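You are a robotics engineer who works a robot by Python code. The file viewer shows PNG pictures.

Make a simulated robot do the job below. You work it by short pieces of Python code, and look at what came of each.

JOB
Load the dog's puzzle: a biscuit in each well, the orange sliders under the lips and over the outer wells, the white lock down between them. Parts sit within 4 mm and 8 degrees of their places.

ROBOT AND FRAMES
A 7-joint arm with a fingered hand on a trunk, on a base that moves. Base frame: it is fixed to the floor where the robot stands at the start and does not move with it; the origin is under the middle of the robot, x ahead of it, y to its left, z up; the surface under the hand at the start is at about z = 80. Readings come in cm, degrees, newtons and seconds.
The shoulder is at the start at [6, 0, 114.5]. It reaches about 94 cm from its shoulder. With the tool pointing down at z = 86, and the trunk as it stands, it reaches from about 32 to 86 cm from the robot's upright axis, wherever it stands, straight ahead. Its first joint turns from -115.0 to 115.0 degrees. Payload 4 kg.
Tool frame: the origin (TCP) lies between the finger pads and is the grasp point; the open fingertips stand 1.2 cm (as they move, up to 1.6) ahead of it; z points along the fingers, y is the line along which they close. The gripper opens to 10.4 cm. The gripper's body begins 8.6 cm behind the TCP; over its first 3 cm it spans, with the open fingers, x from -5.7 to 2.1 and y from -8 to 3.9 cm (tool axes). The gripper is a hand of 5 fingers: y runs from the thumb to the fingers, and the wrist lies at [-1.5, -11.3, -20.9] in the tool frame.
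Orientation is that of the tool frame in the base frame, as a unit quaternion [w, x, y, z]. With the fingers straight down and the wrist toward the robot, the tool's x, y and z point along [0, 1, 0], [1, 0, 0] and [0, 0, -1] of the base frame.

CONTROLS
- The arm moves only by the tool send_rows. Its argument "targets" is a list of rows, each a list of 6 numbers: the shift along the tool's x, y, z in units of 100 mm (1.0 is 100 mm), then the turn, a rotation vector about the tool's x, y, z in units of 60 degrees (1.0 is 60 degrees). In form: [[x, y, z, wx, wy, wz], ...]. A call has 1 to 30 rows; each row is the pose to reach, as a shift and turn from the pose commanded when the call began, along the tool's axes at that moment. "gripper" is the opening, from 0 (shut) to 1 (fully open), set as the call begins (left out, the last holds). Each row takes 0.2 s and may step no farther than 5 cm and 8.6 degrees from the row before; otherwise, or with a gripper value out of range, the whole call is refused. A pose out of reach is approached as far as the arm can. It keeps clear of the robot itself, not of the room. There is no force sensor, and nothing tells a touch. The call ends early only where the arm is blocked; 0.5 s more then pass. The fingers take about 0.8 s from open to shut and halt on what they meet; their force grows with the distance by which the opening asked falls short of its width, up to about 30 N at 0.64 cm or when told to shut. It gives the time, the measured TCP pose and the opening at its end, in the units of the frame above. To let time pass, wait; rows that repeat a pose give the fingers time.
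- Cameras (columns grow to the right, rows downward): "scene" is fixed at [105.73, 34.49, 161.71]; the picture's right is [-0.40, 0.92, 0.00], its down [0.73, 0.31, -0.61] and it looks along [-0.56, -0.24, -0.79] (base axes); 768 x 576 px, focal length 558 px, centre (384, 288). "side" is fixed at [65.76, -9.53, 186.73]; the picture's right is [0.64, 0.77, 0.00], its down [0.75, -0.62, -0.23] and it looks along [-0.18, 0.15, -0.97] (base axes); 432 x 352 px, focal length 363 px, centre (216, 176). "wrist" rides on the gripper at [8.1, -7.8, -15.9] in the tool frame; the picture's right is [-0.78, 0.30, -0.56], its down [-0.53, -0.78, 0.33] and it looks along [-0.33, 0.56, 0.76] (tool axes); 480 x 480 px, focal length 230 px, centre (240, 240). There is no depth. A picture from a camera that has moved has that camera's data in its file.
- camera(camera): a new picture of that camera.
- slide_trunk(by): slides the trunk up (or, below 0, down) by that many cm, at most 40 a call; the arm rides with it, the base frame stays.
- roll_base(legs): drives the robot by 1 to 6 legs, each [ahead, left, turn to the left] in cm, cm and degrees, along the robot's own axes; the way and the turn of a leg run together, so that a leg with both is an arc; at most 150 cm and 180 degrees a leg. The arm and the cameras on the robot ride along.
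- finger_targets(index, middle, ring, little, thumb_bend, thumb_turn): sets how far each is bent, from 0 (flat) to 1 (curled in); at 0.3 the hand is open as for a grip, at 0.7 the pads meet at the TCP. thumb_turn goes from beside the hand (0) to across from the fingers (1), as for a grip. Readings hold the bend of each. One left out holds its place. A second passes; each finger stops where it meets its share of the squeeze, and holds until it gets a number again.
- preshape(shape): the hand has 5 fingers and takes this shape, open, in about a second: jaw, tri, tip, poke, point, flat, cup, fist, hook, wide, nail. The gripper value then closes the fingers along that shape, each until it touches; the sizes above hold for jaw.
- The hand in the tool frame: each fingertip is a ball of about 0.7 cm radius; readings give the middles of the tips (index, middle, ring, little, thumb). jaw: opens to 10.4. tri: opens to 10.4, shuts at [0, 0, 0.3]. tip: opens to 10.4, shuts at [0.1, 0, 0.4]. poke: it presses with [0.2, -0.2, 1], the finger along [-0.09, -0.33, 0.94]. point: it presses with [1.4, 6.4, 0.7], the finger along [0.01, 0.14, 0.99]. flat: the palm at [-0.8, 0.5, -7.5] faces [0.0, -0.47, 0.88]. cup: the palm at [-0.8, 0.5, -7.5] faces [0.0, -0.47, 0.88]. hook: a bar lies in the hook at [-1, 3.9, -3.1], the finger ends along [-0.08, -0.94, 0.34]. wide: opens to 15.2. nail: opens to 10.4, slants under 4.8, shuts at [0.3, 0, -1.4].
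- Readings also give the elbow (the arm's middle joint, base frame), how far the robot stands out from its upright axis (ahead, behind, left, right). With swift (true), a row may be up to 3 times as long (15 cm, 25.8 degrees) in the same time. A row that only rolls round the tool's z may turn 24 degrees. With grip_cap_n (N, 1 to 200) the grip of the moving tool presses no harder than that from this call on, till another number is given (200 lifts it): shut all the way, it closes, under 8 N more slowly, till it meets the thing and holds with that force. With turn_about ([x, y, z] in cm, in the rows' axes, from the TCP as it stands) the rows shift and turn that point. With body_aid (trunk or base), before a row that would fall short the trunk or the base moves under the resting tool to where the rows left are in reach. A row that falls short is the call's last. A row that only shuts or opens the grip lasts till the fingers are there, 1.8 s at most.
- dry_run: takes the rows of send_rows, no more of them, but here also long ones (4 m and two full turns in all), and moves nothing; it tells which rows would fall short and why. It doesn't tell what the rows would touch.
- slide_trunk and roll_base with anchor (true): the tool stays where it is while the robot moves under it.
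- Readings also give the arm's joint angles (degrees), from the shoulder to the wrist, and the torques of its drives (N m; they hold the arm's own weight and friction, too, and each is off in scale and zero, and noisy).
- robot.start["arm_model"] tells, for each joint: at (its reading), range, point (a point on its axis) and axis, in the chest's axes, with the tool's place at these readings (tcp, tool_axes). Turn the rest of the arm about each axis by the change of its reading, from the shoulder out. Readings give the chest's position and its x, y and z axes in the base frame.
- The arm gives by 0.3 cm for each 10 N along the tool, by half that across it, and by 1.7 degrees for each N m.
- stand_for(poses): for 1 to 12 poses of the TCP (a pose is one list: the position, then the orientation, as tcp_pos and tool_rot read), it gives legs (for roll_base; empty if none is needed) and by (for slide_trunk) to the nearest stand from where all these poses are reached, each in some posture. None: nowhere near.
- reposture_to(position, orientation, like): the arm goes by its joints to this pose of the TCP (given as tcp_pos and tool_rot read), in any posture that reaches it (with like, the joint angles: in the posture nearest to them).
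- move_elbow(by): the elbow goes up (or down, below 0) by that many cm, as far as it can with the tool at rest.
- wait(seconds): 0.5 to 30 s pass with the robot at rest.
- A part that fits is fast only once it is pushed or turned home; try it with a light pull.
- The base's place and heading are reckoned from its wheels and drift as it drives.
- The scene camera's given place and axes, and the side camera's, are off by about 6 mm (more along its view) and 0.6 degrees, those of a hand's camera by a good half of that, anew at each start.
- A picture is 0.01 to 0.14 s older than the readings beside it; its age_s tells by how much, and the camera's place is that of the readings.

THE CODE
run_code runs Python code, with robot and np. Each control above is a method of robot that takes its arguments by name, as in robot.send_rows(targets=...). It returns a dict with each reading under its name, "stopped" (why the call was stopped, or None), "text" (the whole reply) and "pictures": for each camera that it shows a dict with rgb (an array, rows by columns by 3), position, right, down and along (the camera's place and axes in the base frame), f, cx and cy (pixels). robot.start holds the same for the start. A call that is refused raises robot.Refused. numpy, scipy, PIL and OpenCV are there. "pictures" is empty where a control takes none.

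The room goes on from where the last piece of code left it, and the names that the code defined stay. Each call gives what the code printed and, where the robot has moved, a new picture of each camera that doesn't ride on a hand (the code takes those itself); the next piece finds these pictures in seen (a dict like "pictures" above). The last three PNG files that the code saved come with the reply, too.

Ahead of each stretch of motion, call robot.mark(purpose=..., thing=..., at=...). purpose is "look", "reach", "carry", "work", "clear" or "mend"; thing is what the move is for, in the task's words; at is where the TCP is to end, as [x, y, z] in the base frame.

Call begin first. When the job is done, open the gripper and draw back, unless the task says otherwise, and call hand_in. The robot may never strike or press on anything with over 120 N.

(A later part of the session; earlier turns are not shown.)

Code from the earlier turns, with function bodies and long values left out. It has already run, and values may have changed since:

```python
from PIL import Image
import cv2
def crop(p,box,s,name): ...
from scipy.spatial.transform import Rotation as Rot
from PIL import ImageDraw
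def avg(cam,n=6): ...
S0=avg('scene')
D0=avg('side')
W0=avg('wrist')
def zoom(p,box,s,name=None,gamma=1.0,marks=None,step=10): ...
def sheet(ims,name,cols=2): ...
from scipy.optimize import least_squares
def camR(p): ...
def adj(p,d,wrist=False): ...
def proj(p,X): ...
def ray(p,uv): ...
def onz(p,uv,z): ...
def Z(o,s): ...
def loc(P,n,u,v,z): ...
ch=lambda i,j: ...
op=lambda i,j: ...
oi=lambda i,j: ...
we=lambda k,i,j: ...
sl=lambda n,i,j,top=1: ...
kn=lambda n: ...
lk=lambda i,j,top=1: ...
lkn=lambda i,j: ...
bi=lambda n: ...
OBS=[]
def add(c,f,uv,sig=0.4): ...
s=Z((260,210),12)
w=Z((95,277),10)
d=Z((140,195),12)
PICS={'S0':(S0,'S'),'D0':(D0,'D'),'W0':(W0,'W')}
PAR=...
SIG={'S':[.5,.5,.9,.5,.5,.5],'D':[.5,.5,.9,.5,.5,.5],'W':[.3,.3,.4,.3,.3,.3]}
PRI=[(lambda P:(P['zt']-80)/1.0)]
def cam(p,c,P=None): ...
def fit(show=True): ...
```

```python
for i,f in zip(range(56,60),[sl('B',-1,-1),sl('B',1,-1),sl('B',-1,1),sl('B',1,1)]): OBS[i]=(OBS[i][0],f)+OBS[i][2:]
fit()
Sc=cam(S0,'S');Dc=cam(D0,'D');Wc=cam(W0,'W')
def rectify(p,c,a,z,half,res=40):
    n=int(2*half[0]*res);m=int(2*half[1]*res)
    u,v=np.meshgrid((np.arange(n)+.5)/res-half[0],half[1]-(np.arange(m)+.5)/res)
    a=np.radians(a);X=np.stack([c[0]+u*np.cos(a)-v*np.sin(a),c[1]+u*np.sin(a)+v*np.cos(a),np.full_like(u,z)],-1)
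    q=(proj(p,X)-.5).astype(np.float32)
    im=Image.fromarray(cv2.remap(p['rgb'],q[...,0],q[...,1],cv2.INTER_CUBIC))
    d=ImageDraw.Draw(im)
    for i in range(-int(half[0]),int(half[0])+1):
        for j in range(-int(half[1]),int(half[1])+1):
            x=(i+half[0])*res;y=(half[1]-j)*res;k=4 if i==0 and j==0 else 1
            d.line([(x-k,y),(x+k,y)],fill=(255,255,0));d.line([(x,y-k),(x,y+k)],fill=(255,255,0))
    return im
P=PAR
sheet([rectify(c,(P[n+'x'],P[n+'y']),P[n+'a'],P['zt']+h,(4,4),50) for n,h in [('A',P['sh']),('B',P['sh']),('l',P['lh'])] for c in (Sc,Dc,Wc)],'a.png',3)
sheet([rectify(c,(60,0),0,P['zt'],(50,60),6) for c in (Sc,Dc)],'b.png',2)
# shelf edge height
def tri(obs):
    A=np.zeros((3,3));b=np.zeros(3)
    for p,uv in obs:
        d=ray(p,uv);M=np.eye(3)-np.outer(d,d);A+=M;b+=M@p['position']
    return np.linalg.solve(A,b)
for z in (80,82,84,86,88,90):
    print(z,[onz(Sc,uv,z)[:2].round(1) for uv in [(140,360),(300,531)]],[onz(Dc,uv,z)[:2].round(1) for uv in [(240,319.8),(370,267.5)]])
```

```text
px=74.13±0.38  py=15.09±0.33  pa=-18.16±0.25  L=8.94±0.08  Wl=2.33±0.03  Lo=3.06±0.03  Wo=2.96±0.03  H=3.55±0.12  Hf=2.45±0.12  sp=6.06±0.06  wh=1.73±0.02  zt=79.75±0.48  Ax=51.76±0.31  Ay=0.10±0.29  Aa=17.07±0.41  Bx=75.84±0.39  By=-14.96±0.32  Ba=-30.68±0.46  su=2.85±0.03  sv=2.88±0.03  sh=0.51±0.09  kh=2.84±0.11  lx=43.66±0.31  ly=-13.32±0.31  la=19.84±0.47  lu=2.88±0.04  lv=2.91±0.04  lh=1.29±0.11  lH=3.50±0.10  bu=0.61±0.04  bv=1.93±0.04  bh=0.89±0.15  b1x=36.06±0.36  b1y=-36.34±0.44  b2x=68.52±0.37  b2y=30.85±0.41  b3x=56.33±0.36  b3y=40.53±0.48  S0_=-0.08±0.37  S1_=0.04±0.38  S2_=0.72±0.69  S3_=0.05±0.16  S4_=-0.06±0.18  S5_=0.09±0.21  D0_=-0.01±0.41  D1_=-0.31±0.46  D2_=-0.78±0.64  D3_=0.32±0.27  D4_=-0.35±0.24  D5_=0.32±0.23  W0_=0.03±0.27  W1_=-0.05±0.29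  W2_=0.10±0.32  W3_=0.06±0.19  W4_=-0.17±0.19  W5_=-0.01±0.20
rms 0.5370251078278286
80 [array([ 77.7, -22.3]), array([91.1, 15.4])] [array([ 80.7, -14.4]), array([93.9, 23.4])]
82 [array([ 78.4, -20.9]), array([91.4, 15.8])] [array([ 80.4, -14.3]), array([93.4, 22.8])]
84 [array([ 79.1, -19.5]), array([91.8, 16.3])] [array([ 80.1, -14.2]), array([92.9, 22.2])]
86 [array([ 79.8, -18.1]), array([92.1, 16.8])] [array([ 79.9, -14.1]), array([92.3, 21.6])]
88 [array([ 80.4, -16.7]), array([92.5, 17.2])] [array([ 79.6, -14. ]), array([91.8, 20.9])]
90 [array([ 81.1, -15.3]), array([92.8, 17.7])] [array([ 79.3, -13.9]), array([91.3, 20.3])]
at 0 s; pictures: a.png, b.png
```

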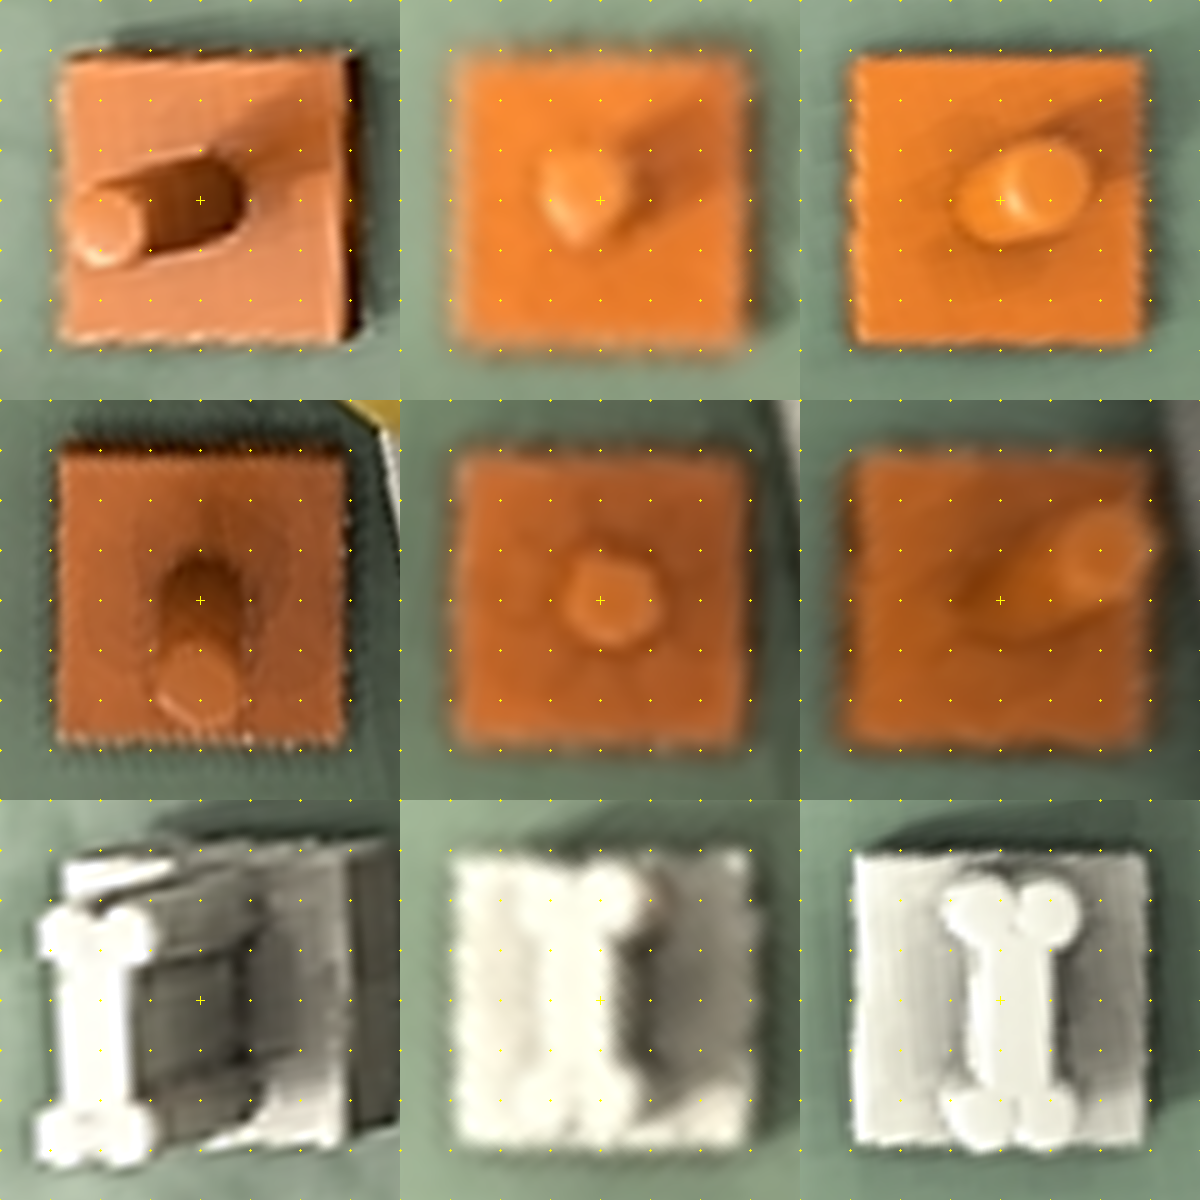

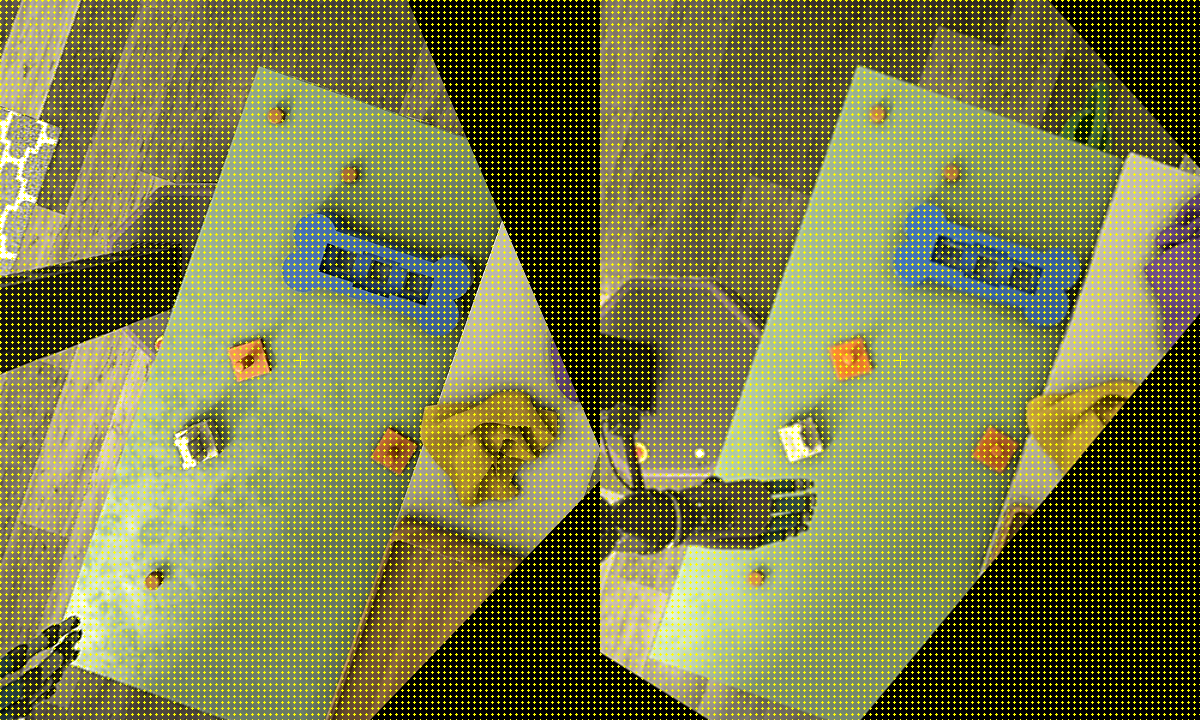

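```python
zoom(W0,(150,110,260,240),8,'a.png')
n=np.array([0.944,-0.33])
for uv in [(201.5,160),(211,160),(213.5,160)]:
    print(uv,[(z,round(onz(Wc,uv,z)[:2]@n,1)) for z in (79.75,82,84,86,88)])
R0=np.array([[0,1,0],[1,0,0],[0,0,-1.]]).T
def RY(psi): return Rot.from_euler('z',psi,degrees=True).as_matrix()@R0
def q2R(q): return Rot.from_quat([q[1],q[2],q[3],q[0]]).as_matrix()
def R2q(R): q=Rot.from_matrix(R).as_quat(); return [q[3],q[0],q[1],q[2]]
CMD={'p':np.array([44.3,-18.33,107.5]),'R':RY(0)}
def rel(p,R):
    return list(CMD['R'].T@(np.asarray(p,float)-CMD['p'])/10)+list(Rot.from_matrix(CMD['R'].T@R).as_rotvec()/np.radians(60))
def asR(r): return RY(r) if np.isscalar(r) else r
def dry(p,r):
    o=robot.dry_run(targets=[[float(x) for x in rel(p,asR(r))]]);print(p,r if np.isscalar(r) else '',o['text'][:400])
for p,r in [((36,-36.3,80),-30),((79.9,13.2,82),-18),((79.9,13.2,82),12),((79.9,13.2,92),-18),((74,15,84),-18),((74,15,84),72),((74,15,84),-108),((75.8,-15,82),-30),((56.3,40.5,80),15),((68.5,30.9,80),12),((43.7,-13.3,82),20),((43.7,-13.3,82),-70)]: dry(p,r)
print(w if isinstance(w,dict) else '')
```

```text
(201.5, 160) [(79.75, np.float64(81.2)), (82, np.float64(79.0)), (84, np.float64(77.0)), (86, np.float64(75.0)), (88, np.float64(73.0))]
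(211, 160) [(79.75, np.float64(83.9)), (82, np.float64(81.6)), (84, np.float64(79.4)), (86, np.float64(77.3)), (88, np.float64(75.2))]
(213.5, 160) [(79.75, np.float64(84.7)), (82, np.float64(82.3)), (84, np.float64(80.1)), (86, np.float64(78.0)), (88, np.float64(75.8))]
(36, -36.3, 80) -30 every row is in reach
fingertips at the last pose, as now bent (base frame): [[41.3, -38.7, 79.7], [40.6, -40.2, 79.6], [39.7, -41.7, 80.0], [38.8, -42.9, 81.9], [30.9, -33.3, 79.8]]
(79.9, 13.2, 82) -18 every row is in reach
fingertips at the last pose, as now bent (base frame): [[85.6, 12.0, 81.7], [85.2, 10.4, 81.6], [84.7, 8.7, 82.0], [84.0, 7.4, 83.9], [74.3, 15.0, 81.8]]
(79.9, 13.2, 82) 12 every row is in reach
fingertips at the last pose, as now bent (base frame): [[85.5, 15.0, 81.7], [85.9, 13.4, 81.6], [86.3, 11.7, 82.0], [86.4, 10.2, 83.9], [74.1, 12.0, 81.8]]
(79.9, 13.2, 92) -18 every row is in reach
fingertips at the last pose, as now bent (base frame): [[85.6, 12.0, 91.7], [85.2, 10.4, 91.6], [84.7, 8.7, 92.0], [84.0, 7.4, 93.9], [74.3, 15.0, 91.8]]
(74, 15, 84) -18 every row is in reach
fingertips at the last pose, as now bent (base frame): [[79.7, 13.8, 83.7], [79.3, 12.2, 83.6], [78.8, 10.5, 84.0], [78.1, 9.2, 85.9], [68.4, 16.8, 83.8]]
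(74, 15, 84) 72 every row is in reach
fingertips at the last pose, as now bent (base frame): [[75.2, 20.7, 83.7], [76.9, 20.3, 83.6], [78.5, 19.8, 84.0], [79.9, 19.1, 85.9], [72.2, 9.4, 83.8]]
(74, 15, 84) -108 would fall short: row 1 (row 1: joint 4 at its end (1 is at the shoulder); short by 4.5 cm and 9.0 degrees; no clear posture reaches the last pose from here; it does with the base 20.0 cm ahead and 0.0 to the left; it does with the tool turned by [14.0, -27.0, 0.0] degrees about the base axes; with body_aid the robot looks for a place from which the rows are in reach)
fingertips at the last pose, 
(75.8, -15, 82) -30 every row is in reach
fingertips at the last pose, as now bent (base frame): [[81.1, -17.4, 81.7], [80.4, -18.9, 81.6], [79.5, -20.4, 82.0], [78.6, -21.6, 83.9], [70.7, -12.0, 81.8]]
(56.3, 40.5, 80) 15 every row is in reach
fingertips at the last pose, as now bent (base frame): [[61.8, 42.6, 79.7], [62.3, 41.0, 79.6], [62.7, 39.3, 80.0], [62.9, 37.8, 81.9], [50.6, 39.0, 79.8]]
(68.5, 30.9, 80) 12 every row is in reach
fingertips at the last pose, as now bent (base frame): [[74.1, 32.7, 79.7], [74.5, 31.1, 79.6], [74.9, 29.4, 80.0], [75.0, 27.9, 81.9], [62.7, 29.7, 79.8]]
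(43.7, -13.3, 82) 20 every row is in reach
fingertips at the last pose, as now bent (base frame): [[49.0, -10.7, 81.7], [49.6, -12.3, 81.6], [50.2, -13.9, 82.0], [50.5, -15.4, 83.9], [38.2, -15.3, 81.8]]
(43.7, -13.3, 82) -70 every row is in reach
fingertips at the last pose, as now bent (base frame): [[46.3, -18.5, 81.7], [44.7, -19.2, 81.6], [43.1, -19.8, 82.0], [41.6, -20.1, 83.9], [41.7, -7.7, 81.8]]
at 0 s; pictures: scene, side, a.png
```

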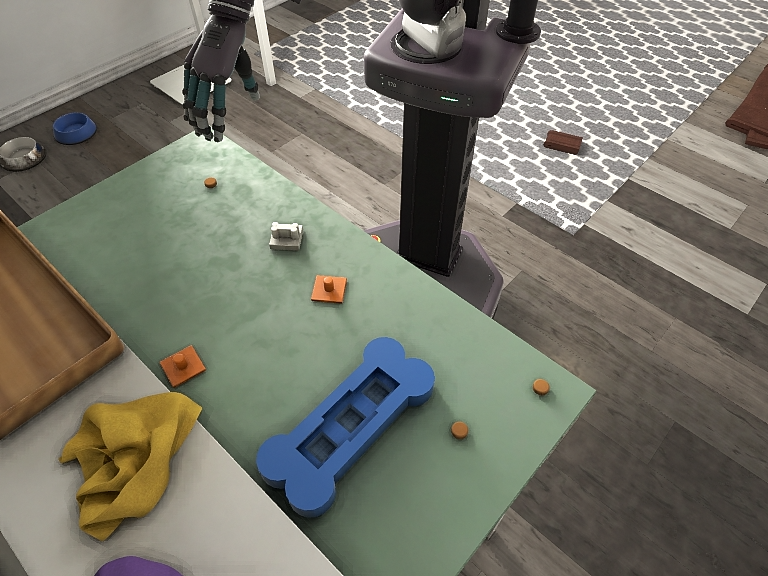

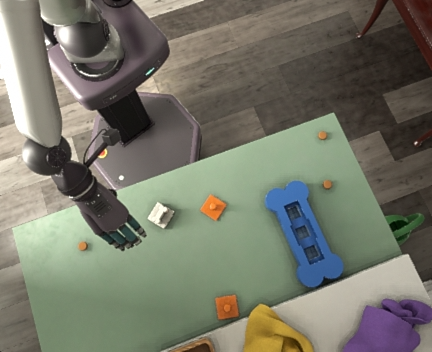

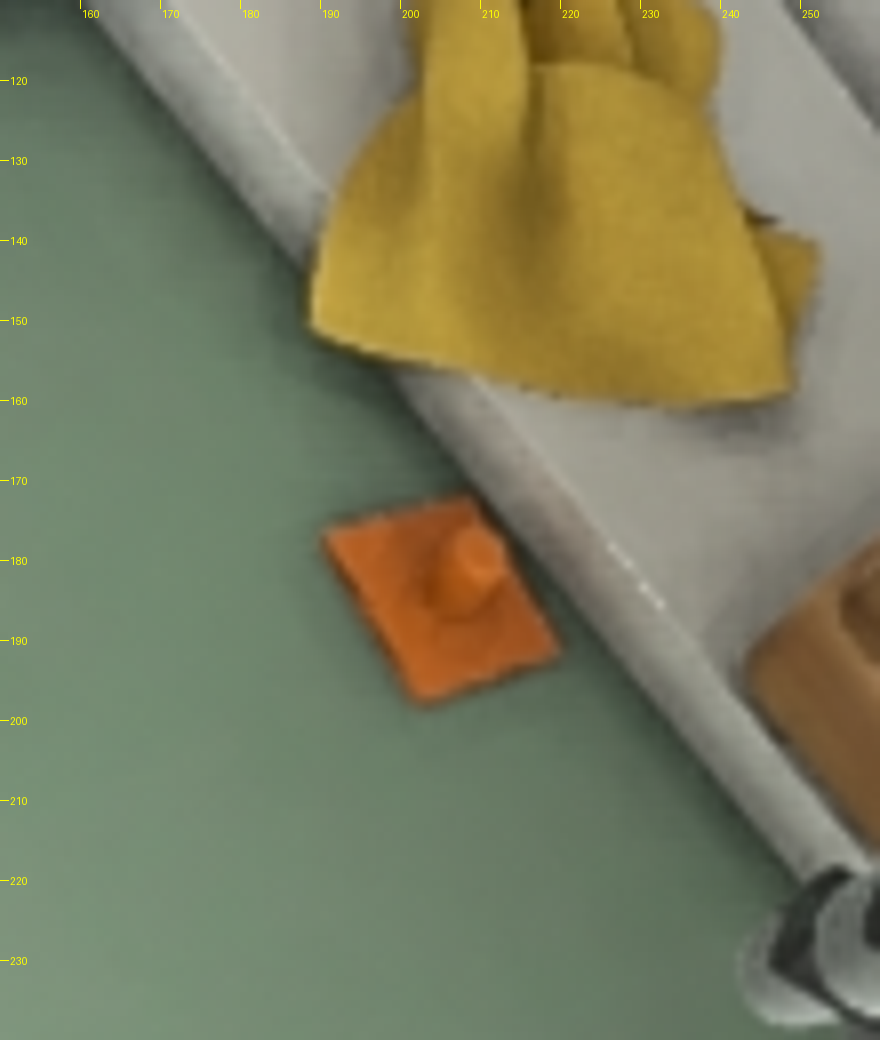

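```python
from scipy.spatial.transform import Slerp
LOG=[]
def plan(wps,vmax=3.6,wmax=6.5,r=4.0,acc=1.3):
    """wps: list of (pos, psi or R). rounded polyline with eased speed; returns poses per row"""
    ps=[CMD['p']]+[np.array(p,float) for p,_ in wps]; Rs=[CMD['R']]+[asR(q) for _,q in wps]
    rv=[Rot.from_matrix(CMD['R'].T@R).as_rotvec()*180/np.pi*vmax/wmax for R in Rs]
    X=[np.r_[p,v] for p,v in zip(ps,rv)]
    pts=[X[0]]
    nrm=lambda d:max(np.linalg.norm(d[:3]),np.linalg.norm(d[3:]))
    for i in range(1,len(X)-1):
        a=X[i-1]-X[i];b=X[i+1]-X[i];ra=min(r,nrm(a)*.5);rb=min(r,nrm(b)*.5)
        A=X[i]+a/nrm(a)*ra;B=X[i]+b/nrm(b)*rb
        for t in np.linspace(0,1,12): pts.append((1-t)**2*A+2*t*(1-t)*X[i]+t*t*B)
    pts.append(X[-1]);pts=np.array(pts)
    s=np.r_[0,np.cumsum([nrm(d)+1e-9 for d in np.diff(pts,axis=0)])]
    for n in range(1,31):
        v=np.array([min(vmax,acc*(i+.8),acc*(n-1-i+.6)) for i in range(n)])
        if v.sum()>=s[-1]: break
    ss=np.cumsum(v)/v.sum()*s[-1]
    out=[]
    for t in ss:
        x=np.array([np.interp(t,s,pts[:,k]) for k in range(6)])
        out.append((x[:3],CMD['R']@Rot.from_rotvec(np.radians(x[3:]*wmax/vmax)).as_matrix()))
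    return out
def send(poses,**kw):
    rows=[[float(x) for x in rel(p,asR(R))] for p,R in poses]
    o=robot.send_rows(targets=rows,**kw)
    CMD['p']=np.array(poses[-1][0],float);CMD['R']=asR(poses[-1][1])
    rep(o);return o
def rep(o):
    global LAST; LAST=o
    R=q2R(o['tool_rot']);e=Rot.from_matrix(R@CMD['R'].T).as_rotvec()*180/np.pi
    print('t',o['clock'],'stopped',o['stopped'],'cmd',CMD['p'].round(2),'meas-cmd',(np.array(o['tcp_pos'])-CMD['p']).round(2),'rot',e.round(2),'gap',o['finger_gap'])
    print('  tips',o['fingertips'],'tq',o['joint torques'],'chest',o['chest position'])
    if o['stopped'] or 'short' in o['text']: print(o['text'])
    LOG.append((CMD['p'].copy(),CMD['R'].copy(),{k:v for k,v in o.items() if k!='pictures'}))
def go(wps,vmax=3.6,r=4.0,acc=1.3,**kw): return send(plan(wps,vmax=vmax,r=r,acc=acc),**kw)
def hold(n=1,**kw): return send([(CMD['p'],CMD['R'])]*n,**kw)
b1=np.array([PAR['b1x'],PAR['b1y']])
robot.mark(purpose='reach',thing='first biscuit',at=[b1[0],b1[1],80.0])
o=robot.preshape(shape='nail');rep(o)
o=go([([b1[0],b1[1],92],-20),([b1[0],b1[1],85.5],-20)],gripper=0.35)
print(o['text'])
W1=avg('wrist',4);S1=avg('scene',3);D1=avg('side',3)
print(W1['position'],CMD['R'].T@(W1['position']-CMD['p']),CMD['R'].T@camR(W1))
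zoom(W1,(0,0,480,480),2,'a.png',step=50)
zoom(S1,(150,60,290,220),6,'b.png')
```

```text
t 0.9 stopped None cmd [ 44.3  -18.33 107.5 ] meas-cmd [ 0.04 -0.15 -0.09] rot [0.   0.16 0.  ] gap 10.34
  tips [[-0.05, 5.81, 0.31], [-0.88, -0.28, -4.25], [-2.45, -0.76, -5.08], [-3.58, -0.88, -5.49], [-0.02, -5.86, 0.09]] tq [-0.08, -9.27, 0.26, -7.04, 0.33, -0.3, -0.09] chest [0.1, 0.02, 114.56]
t 3.8 stopped None cmd [ 36.06 -36.34  85.5 ] meas-cmd [ 0.04 -0.27  0.03] rot [ 0.16 -0.03 -0.04] gap 3.62
  tips [[0.23, 2.47, -1.41], [-0.82, -0.35, -4.74], [-2.49, -0.68, -5.61], [-3.68, -0.82, -6.17], [0.2, -2.62, -1.51]] tq [-0.36, -15.97, 0.67, -3.7, 0.15, 0.76, -0.14] chest [0.1, -0.13, 114.55]
clock: 3.8
tcp_pos: [36.1, -36.61, 85.53]
tool_rot: [-0.001, 0.819, 0.573, 0.001]
finger_gap: 3.62
shape: nail
bend: [0.67, 0.93, 0.95, 0.96, 0.47, 1.0]
fingertips: [[0.23, 2.47, -1.41], [-0.82, -0.35, -4.74], [-2.49, -0.68, -5.61], [-3.68, -0.82, -6.17], [0.2, -2.62, -1.51]]
joint angles: [64.7, 46.4, 4.5, 110.8, 105.1, 21.5, -143.0]
joint torques: [-0.36, -15.97, 0.67, -3.7, 0.15, 0.76, -0.14]
elbow: [16.98, -22.88, 138.67]
joints allow a turn about the tool's z of: [360.0, -180.0]
trunk travel left (down, up): [-72.5, 26.5]
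robot x, y, heading: [-0.25, -0.02, -0.2]
stands out: [42.7, 27.6, 27.6, 43.2]
chest position: [0.1, -0.13, 114.55]
chest axes: [[1.0, 0.0, -0.0008], [0.0, 1.0, 0.0008], [0.0008, -0.0008, 1.0]]
wrist noise 6.292630918014256
scene noise 1.089500570625336
side noise 1.1047124752786461
[ 31.51 -26.13 101.32] [  8.0388491   -7.76395145 -15.82      ] [[-0.77719041 -0.53344247 -0.33364249]
 [ 0.29553789 -0.77764996  0.55487554]
 [-0.5556      0.3327      0.762     ]]
at 4 s; pictures: scene, side, a.png, b.png
```

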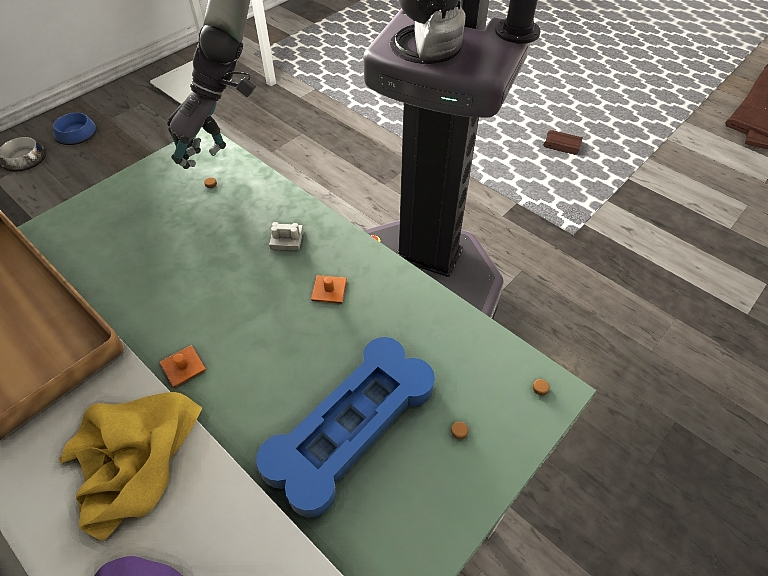

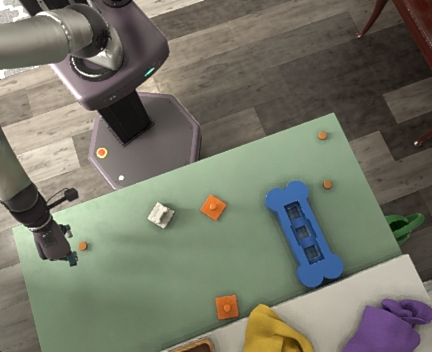

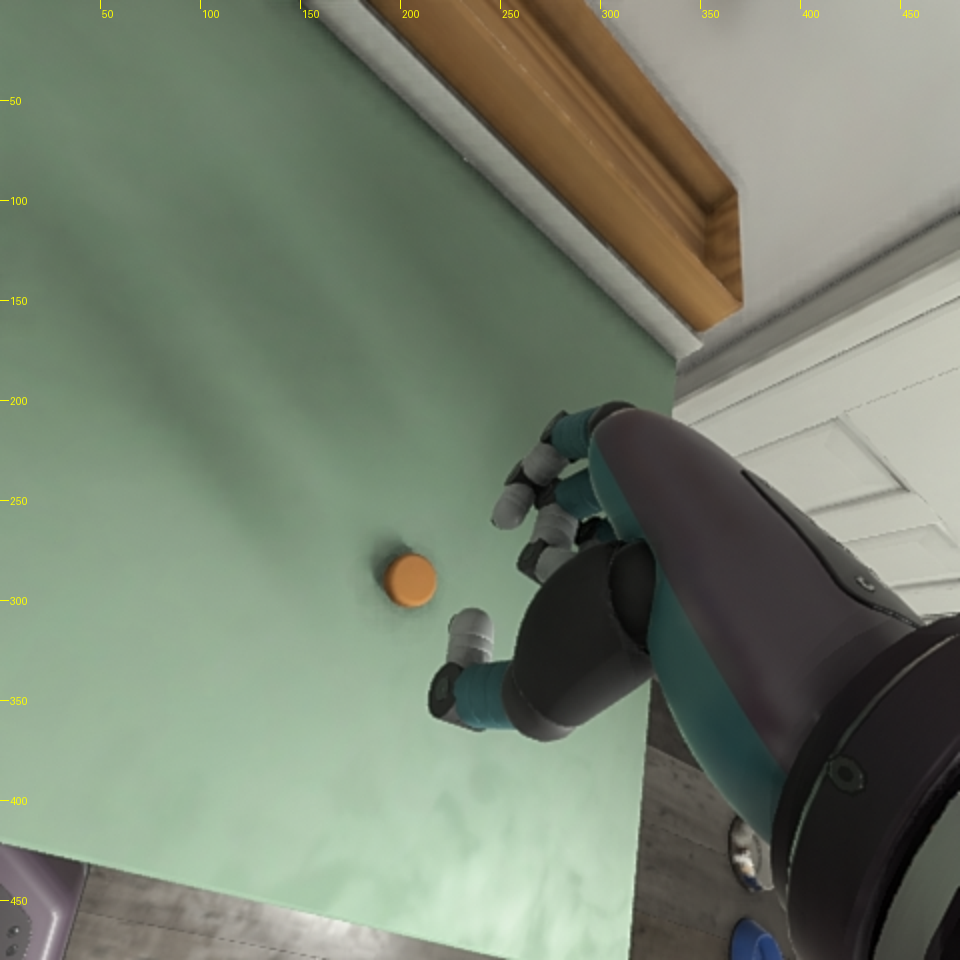

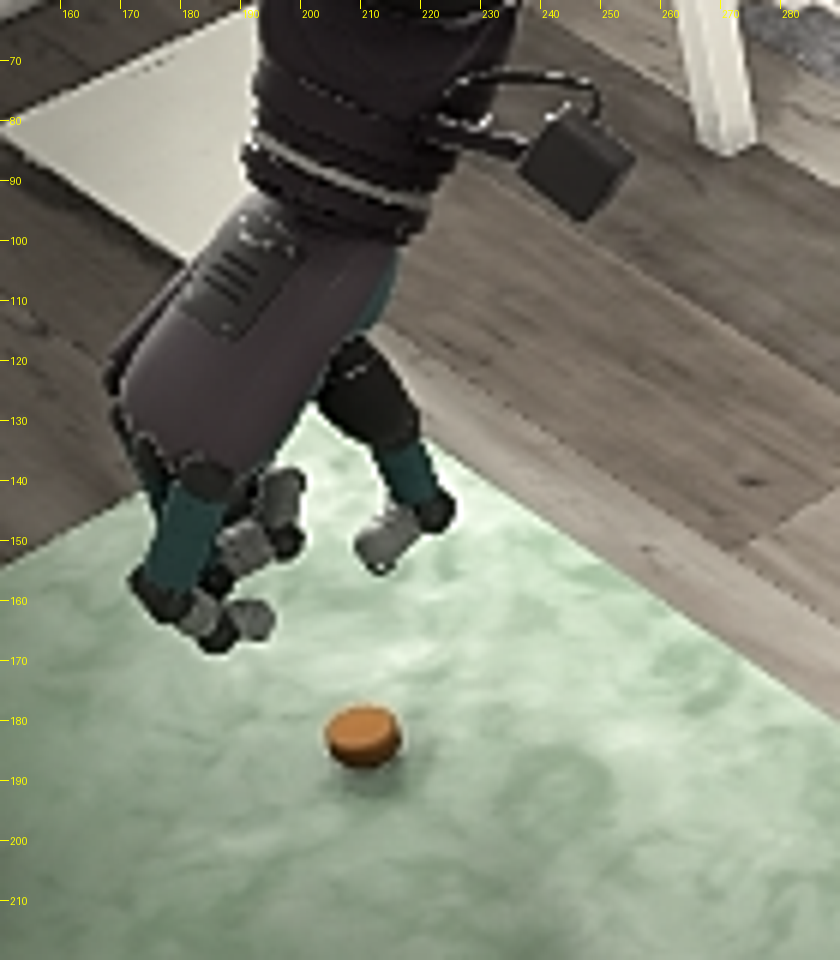

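```python
W1=avg('wrist',6)
print(W1['position'],W1['right'],W1['down'],W1['along'])
def T(p): return CMD['p']+np.asarray(p,float)@CMD['R'].T
def circ(c,r,n=40):
    t=np.linspace(0,2*np.pi,n);return np.array(c)+np.stack([r*np.cos(t),r*np.sin(t),0*t],-1)
def ball(p,c,r=.7):
    d=c-p['position'];d/=np.linalg.norm(d);a=np.cross(d,[0,0,1]);a/=np.linalg.norm(a);b=np.cross(d,a)
    t=np.linspace(0,2*np.pi,30)[:,None];return proj(p,c+r*(a*np.cos(t)+b*np.sin(t)))
Wc=cam(W1,'W');P=PAR;tips=LAST['fingertips']
mk=lambda C:[proj(C,circ([P['b1x'],P['b1y'],P['zt']+P['bh']],1.25)),ball(C,T(tips[0])),ball(C,T(tips[4]))]
zoom(W1,(175,220,295,340),10,'a.png',marks=mk(Wc),gamma=.8)
sheet([zoom(S1,(170,135,230,195),10,marks=mk(cam(S1,'S')),gamma=.8),zoom(D1,(45,215,105,275),10,marks=mk(cam(D1,'D')),gamma=.8)],'b.png')
```

```text
wrist noise 3.295839273921878
[ 31.51 -26.13 101.32] [ 0.0119 -0.8314  0.5556] [-0.9132 -0.2353 -0.3327] [ 0.4073 -0.5033 -0.762 ]
at 4 s; pictures: a.png, b.png
```

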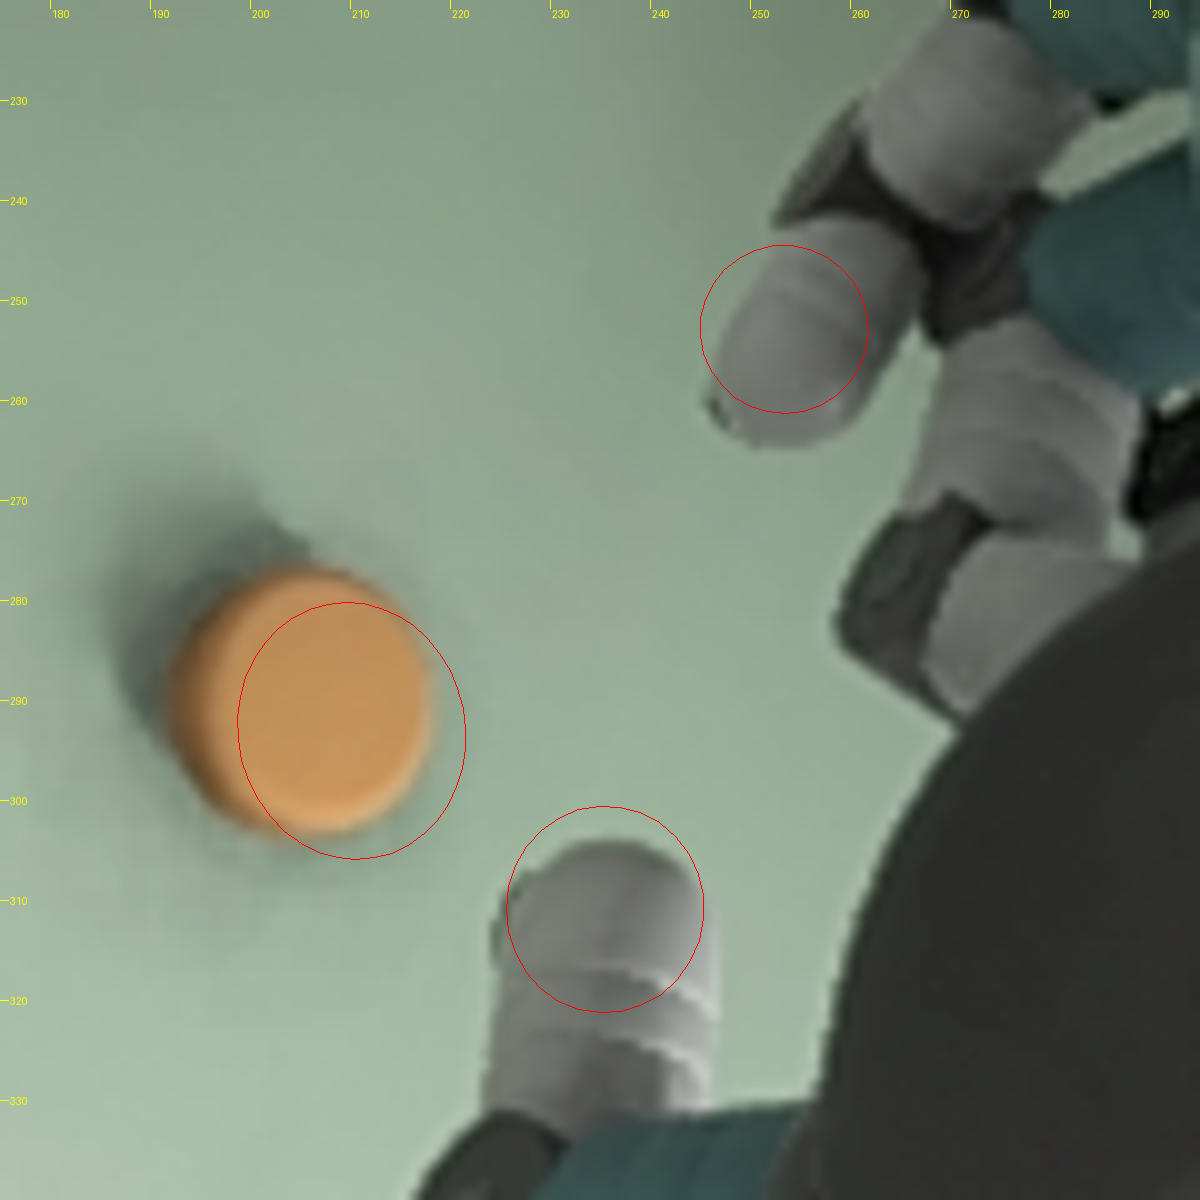

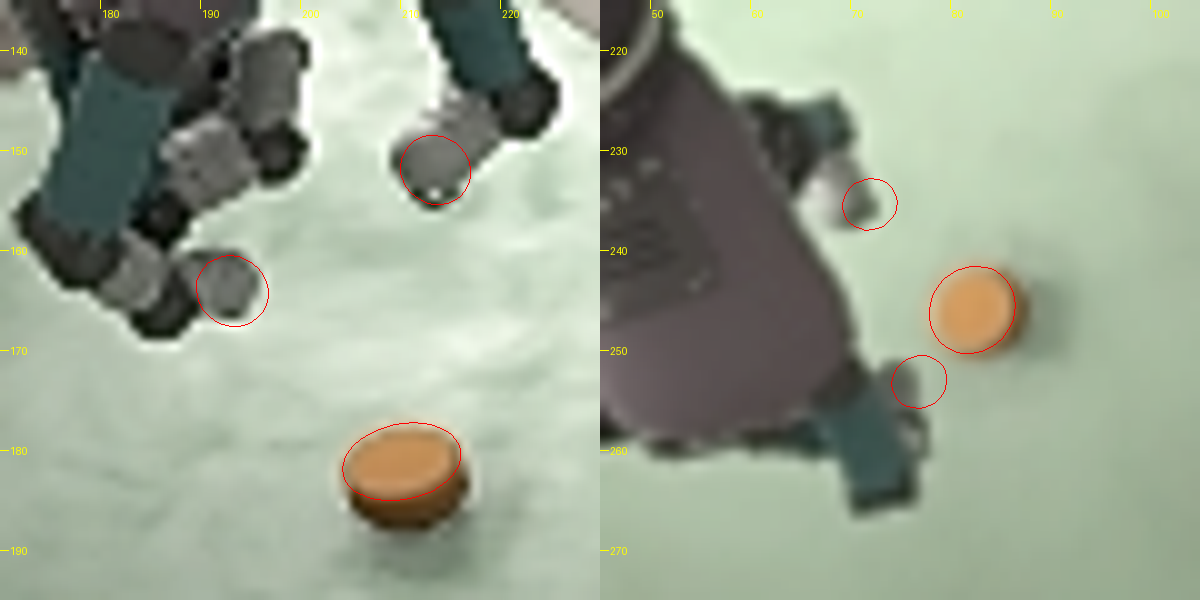

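```python
MP=np.array([8.1,-7.8,-15.9]); MR=Rot.from_matrix([R0.T@camR(W0),RY(-20).T@camR(W1)]).mean().as_matrix()
print(MR, Rot.from_matrix(MR.T@R0.T@camR(W0)).as_rotvec()*57.3)
TP={}
def snap(k,W,o,S=None,D=None):
    Rr=Rot.from_matrix([q2R(o['tool_rot']),camR(W)@MR.T]).mean().as_matrix()
    p1=np.array(o['tcp_pos']);p2=W['position']-Rr@MP
    print('snap',k,'tcp',(p1-CMD['p']).round(2),'cam',(p2-CMD['p']).round(2))
    TP[k]=((p1+p2)/2,Rr)
    for i in range(6): PAR[f't{k}_{i}']=0.
    PICS['W'+k]=(W,'W',k)
    if S is not None: PICS['S'+k]=(S,'S',k)
    if D is not None: PICS['D'+k]=(D,'D',k)
def tool(k,P=None):
    P=P or PAR; p,R=TP[k]; d=np.array([P[f't{k}_{i}'] for i in range(6)])
    return p+d[:3],Rot.from_rotvec(np.radians(d[3:])).as_matrix()@R
def C(name,P=None):
    P=P or PAR; pic,c,k=PICS[name]
    if c=='W':
        p,R=tool(k,P);pic=dict(pic);pic['position']=p+R@MP;pic['right'],pic['down'],pic['along']=(R@MR).T
    return cam(pic,c,P)
def TT(k,x): return lambda P:(lambda pr:pr[0]+pr[1]@np.array(x))(tool(k,P))
PICS={}
snap('0',W0,robot.start,S0,D0);snap('1',W1,LAST,S1,D1)
EOBS=[]  # (pic, f(P)->(A,B) 3D segment, pixel points, sigma)
def fit(show=True,only=None):
    keys=[k for k in PAR if only is None or only(k)]
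    def res(x):
        P=dict(PAR);P.update(zip(keys,x)); used={o[0] for o in OBS}|{o[0] for o in EOBS}
        Cs={k:C(k,P) for k in used}
        r=[(proj(Cs[c],f(P))-uv)/sg for c,f,uv,sg in OBS]
        for c,f,pts,sg in EOBS:
            a,b=proj(Cs[c],np.array(f(P)));t=(b-a)/np.linalg.norm(b-a);r.append((pts-a)@np.array([-t[1],t[0]])/sg)
        r+=[np.array([P[c+str(i)+'_']/SIG[c][i] for i in range(6)]) for c in SIG]
        r+=[np.array([P[f't{k}_{i}']/(.08 if i<3 else .1) for i in range(6)]) for k in TP]
        r+=[np.atleast_1d(f(P)) for f in PRI]
        return np.concatenate(r)
    o=least_squares(res,[PAR[k] for k in keys],loss='soft_l1',f_scale=1.5,max_nfev=25)
    PAR.update(zip(keys,o.x)); sd=np.sqrt(np.diag(np.linalg.pinv(o.jac.T@o.jac)))
    global SD; SD=dict(zip(keys,sd))
    if show:
        print('  '.join(f'{k}={v:.2f}±{e:.2f}' for k,v,e in zip(keys,o.x,sd) if k[0]!='t'))
        r=o.fun[:2*len(OBS)].reshape(-1,2); print('rms',np.sqrt((r**2).mean()))
        for i,(ob,e) in enumerate(zip(OBS,r)):
            if np.abs(e).max()>2.5: print(i,ob[0],ob[2],e*ob[3])
        j=2*len(OBS)
        for i,ob in enumerate(EOBS):
            e=o.fun[j:j+len(ob[2])];j+=len(ob[2])
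            if np.abs(e).max()>2.5: print('edge',i,ob[0],ob[2].round(1).tolist(),(e*ob[3]).round(2))
add('W1',bi('b1'),(207.0,290.0),.4)
add('W1',lambda P:np.array([P['b1x'],P['b1y'],P['zt']]),(202.7,290.7),.8)
add('S1',lambda P:np.array([P['b1x'],P['b1y'],P['zt']]),(210.8,184.2),.5)
add('W1',TT('1',tips[0]),(253.3,256.7),1.3);add('W1',TT('1',tips[4]),(235.7,313.8),1.3)
add('S1',TT('1',tips[0]),(192.5,163.5),.6);add('S1',TT('1',tips[4]),(212.7,152),.6)
add('D1',TT('1',tips[0]),(74.6,253.2),.8);add('D1',TT('1',tips[4]),(70.2,235.3),.8)
fit()
print(tool('1')[0]-CMD['p'],tool('0')[0])
```

```text
[[-0.77683841 -0.53411208 -0.33353616]
 [ 0.29597819 -0.77722761  0.55526044]
 [-0.55580482  0.33262821  0.76186579]] [ 0.02302906  0.00386391 -0.03677041]
snap 0 tcp [ 8.3  17.89 21.95] cam [ 8.18 18.09 21.91]
snap 1 tcp [ 0.04 -0.27  0.03] cam [ 0.01 -0.05 -0.09]
px=74.18±0.24  py=15.07±0.26  pa=-18.11±0.22  L=8.87±0.05  Wl=2.31±0.02  Lo=3.03±0.02  Wo=2.94±0.03  H=3.57±0.11  Hf=2.49±0.11  sp=6.01±0.04  wh=1.71±0.01  zt=80.17±0.17  Ax=51.99±0.14  Ay=0.17±0.18  Aa=17.14±0.40  Bx=75.89±0.20  By=-14.75±0.18  Ba=-30.63±0.45  su=2.83±0.02  sv=2.86±0.02  sh=0.51±0.08  kh=2.82±0.11  lx=43.96±0.11  ly=-13.17±0.13  la=19.94±0.46  lu=2.85±0.04  lv=2.88±0.03  lh=1.26±0.11  lH=3.46±0.09  bu=0.61±0.04  bv=1.92±0.03  bh=0.88±0.10  b1x=36.48±0.10  b1y=-35.94±0.14  b2x=68.57±0.27  b2y=30.70±0.33  b3x=56.46±0.28  b3y=40.30±0.37  S0_=-0.22±0.35  S1_=-0.12±0.29  S2_=1.02±0.57  S3_=0.01±0.14  S4_=-0.04±0.16  S5_=0.02±0.18  D0_=-0.01±0.39  D1_=-0.22±0.43  D2_=-0.37±0.48  D3_=0.31±0.24  D4_=-0.26±0.22  D5_=0.23±0.20  W0_=0.08±0.09  W1_=-0.24±0.10  W2_=0.19±0.20  W3_=0.21±0.18  W4_=-0.25±0.20  W5_=0.03±0.19
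rms 0.5369045471813244
[ 0.00052841 -0.22201059 -0.01728693] [ 44.3308893  -18.28040286 107.41384463]
at 4 s; pictures: none, as the robot has not moved
```

```python
g=[36.44,-35.99]
robot.mark(purpose='reach',thing='first biscuit',at=[g[0],g[1],79.4])
o=go([([g[0],g[1],82],-20),([g[0],g[1],79.4],-20)],vmax=1.6,acc=.7,r=1.5)
o=hold(1,gripper=0,grip_cap_n=5)
robot.mark(purpose='carry',thing='first biscuit',at=[g[0],g[1],83.4])
o=send([([g[0],g[1],79.4+.8*i],-20) for i in range(1,6)])
W2=avg('wrist',5);S2=avg('scene',3)
zoom(W2,(175,220,295,340),8,'a.png',gamma=.8)
zoom(S2,(165,135,245,215),10,'b.png',gamma=.8)
```

```text
t 6.0 stopped None cmd [ 36.44 -35.99  79.4 ] meas-cmd [-0.02  0.04 -0.11] rot [ 0.16 -0.03 -0.04] gap 3.69
  tips [[0.23, 2.58, -1.48], [-0.82, -0.35, -4.74], [-2.49, -0.68, -5.61], [-3.68, -0.82, -6.17], [0.2, -2.62, -1.51]] tq [-0.14, -17.42, 0.2, -2.62, 0.18, 0.83, -0.15] chest [0.11, -0.14, 114.55]
t 7.7 stopped None cmd [ 36.44 -35.99  79.4 ] meas-cmd [-0.01  0.04 -0.08] rot [ 0.16 -0.03 -0.04] gap 2.0
  tips [[0.27, 1.67, -1.28], [-0.91, -0.35, -5.38], [-2.35, -0.76, -6.15], [-3.64, -0.75, -6.72], [0.31, -1.9, -1.47]] tq [0.25, -17.45, 0.65, -2.85, 0.01, 0.61, -0.07] chest [0.11, -0.14, 114.55]
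t 9.2 stopped None cmd [ 36.44 -35.99  83.4 ] meas-cmd [ 0.03  0.1  -0.2 ] rot [ 0.09  0.07 -0.04] gap 1.93
  tips [[0.27, 1.67, -1.28], [-0.92, -0.18, -5.65], [-2.5, -0.45, -6.39], [-3.69, -0.6, -7.03], [0.31, -1.9, -1.47]] tq [0.71, -17.01, 0.91, -3.41, 0.06, 0.64, -0.06] chest [0.09, -0.18, 114.54]
wrist noise 2.5826748924016996
scene noise 1.087698504880285
at 9 s; pictures: scene, side, a.png, b.png
```

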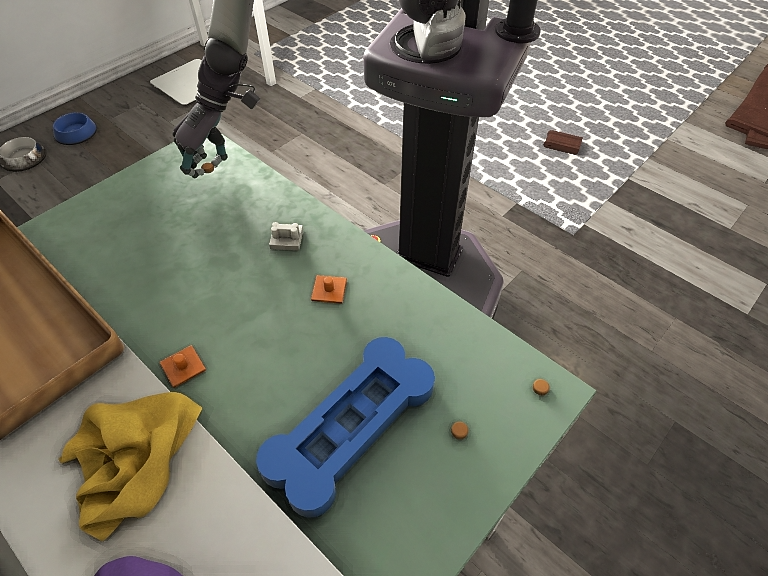

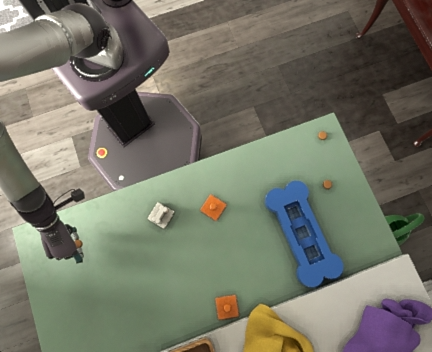

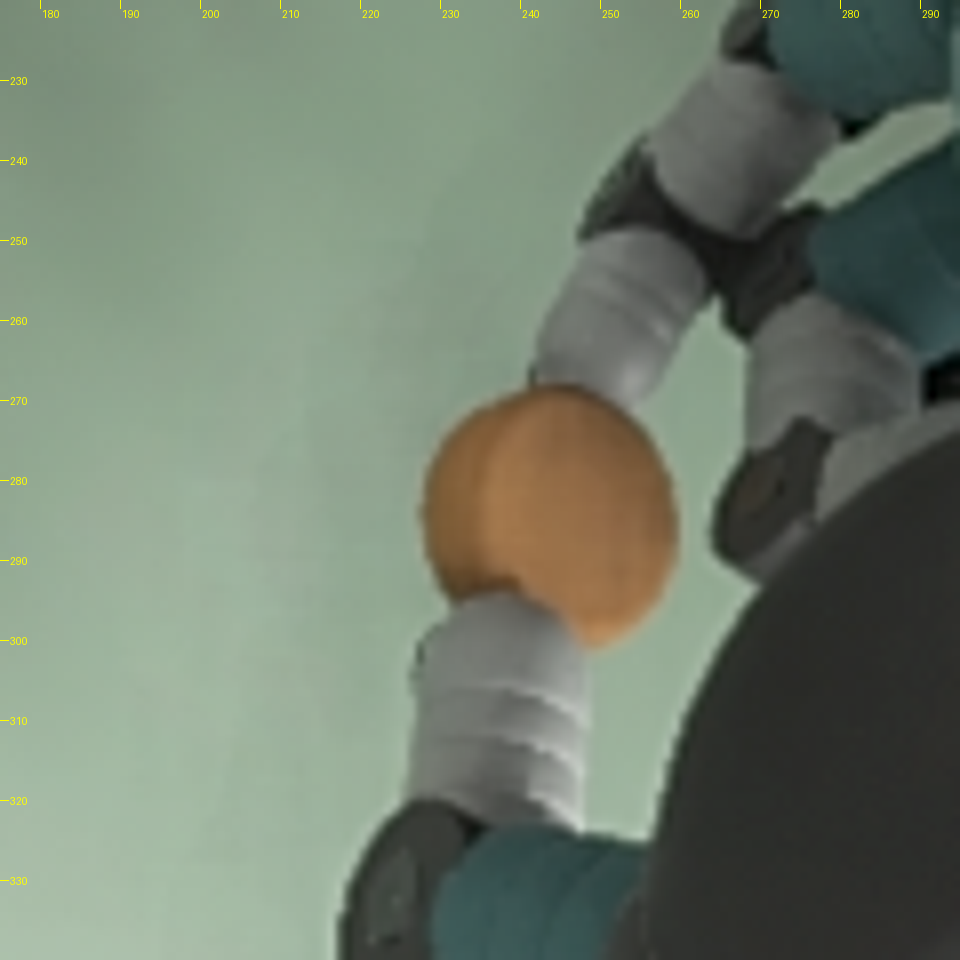

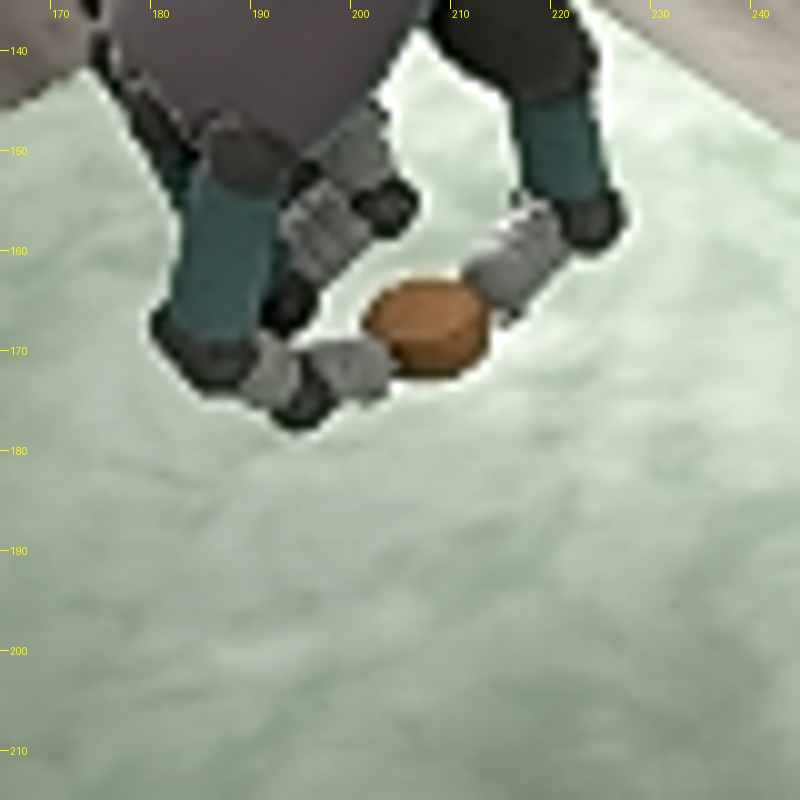

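```python
def PZ(u,v,z): return loc(PAR,'p',u,v,z)
pa=PAR['pa']
tg=PZ(0,0,86)-RY(pa)@np.array([.25,-.1,0])
robot.mark(purpose='carry',thing='first biscuit to the middle well',at=[tg[0],tg[1],82.7])
o=go([([40,-31,89],-20),([tg[0]-2,tg[1]-3,89.5],pa),(tg,pa)],r=6)
W3=avg('wrist',6);S3=avg('scene',3);D3=avg('side',3);snap('3',W3,o,S3,D3)
def pz_lines(P=None):
    P=P or PAR;L=[]
    L.append([f(P) for f in [ch(-1,-1),oi(-1,-1),op(-1,-1),op(1,-1),oi(1,-1),ch(1,-1),ch(1,1),oi(1,1),op(1,1),op(-1,1),oi(-1,1),ch(-1,1),ch(-1,-1)]])
    for k in (-1,0,1): L.append([we(k,i,j)(P) for i,j in [(-1,-1),(1,-1),(1,1),(-1,1),(-1,-1)]])
    return [np.array(l) for l in L]
zoom(W3,(130,190,330,390),6,'a.png',gamma=.7,marks=[proj(C('W3'),l) for l in pz_lines()])
zoom(S3,(270,330,420,480),7,'b.png',gamma=.7)
```

```text
t 14.8 stopped None cmd [74.2 14.8 86. ] meas-cmd [ 0.13  0.04 -0.07] rot [-0.12 -0.23 -0.12] gap 1.92
  tips [[0.27, 1.67, -1.28], [-0.92, -0.18, -5.65], [-2.5, -0.45, -6.39], [-3.69, -0.6, -7.03], [0.31, -1.9, -1.47]] tq [0.33, -23.17, -0.5, -6.64, -0.38, 0.24, -0.14] chest [0.33, 0.15, 114.57]
wrist noise 1.1657850814447053
scene noise 1.0872706361783875
side noise 1.0948197683888312
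snap 3 tcp [ 0.13  0.04 -0.07] cam [ 0.04  0.16 -0.28]
at 15 s; pictures: scene, side, a.png, b.png
```

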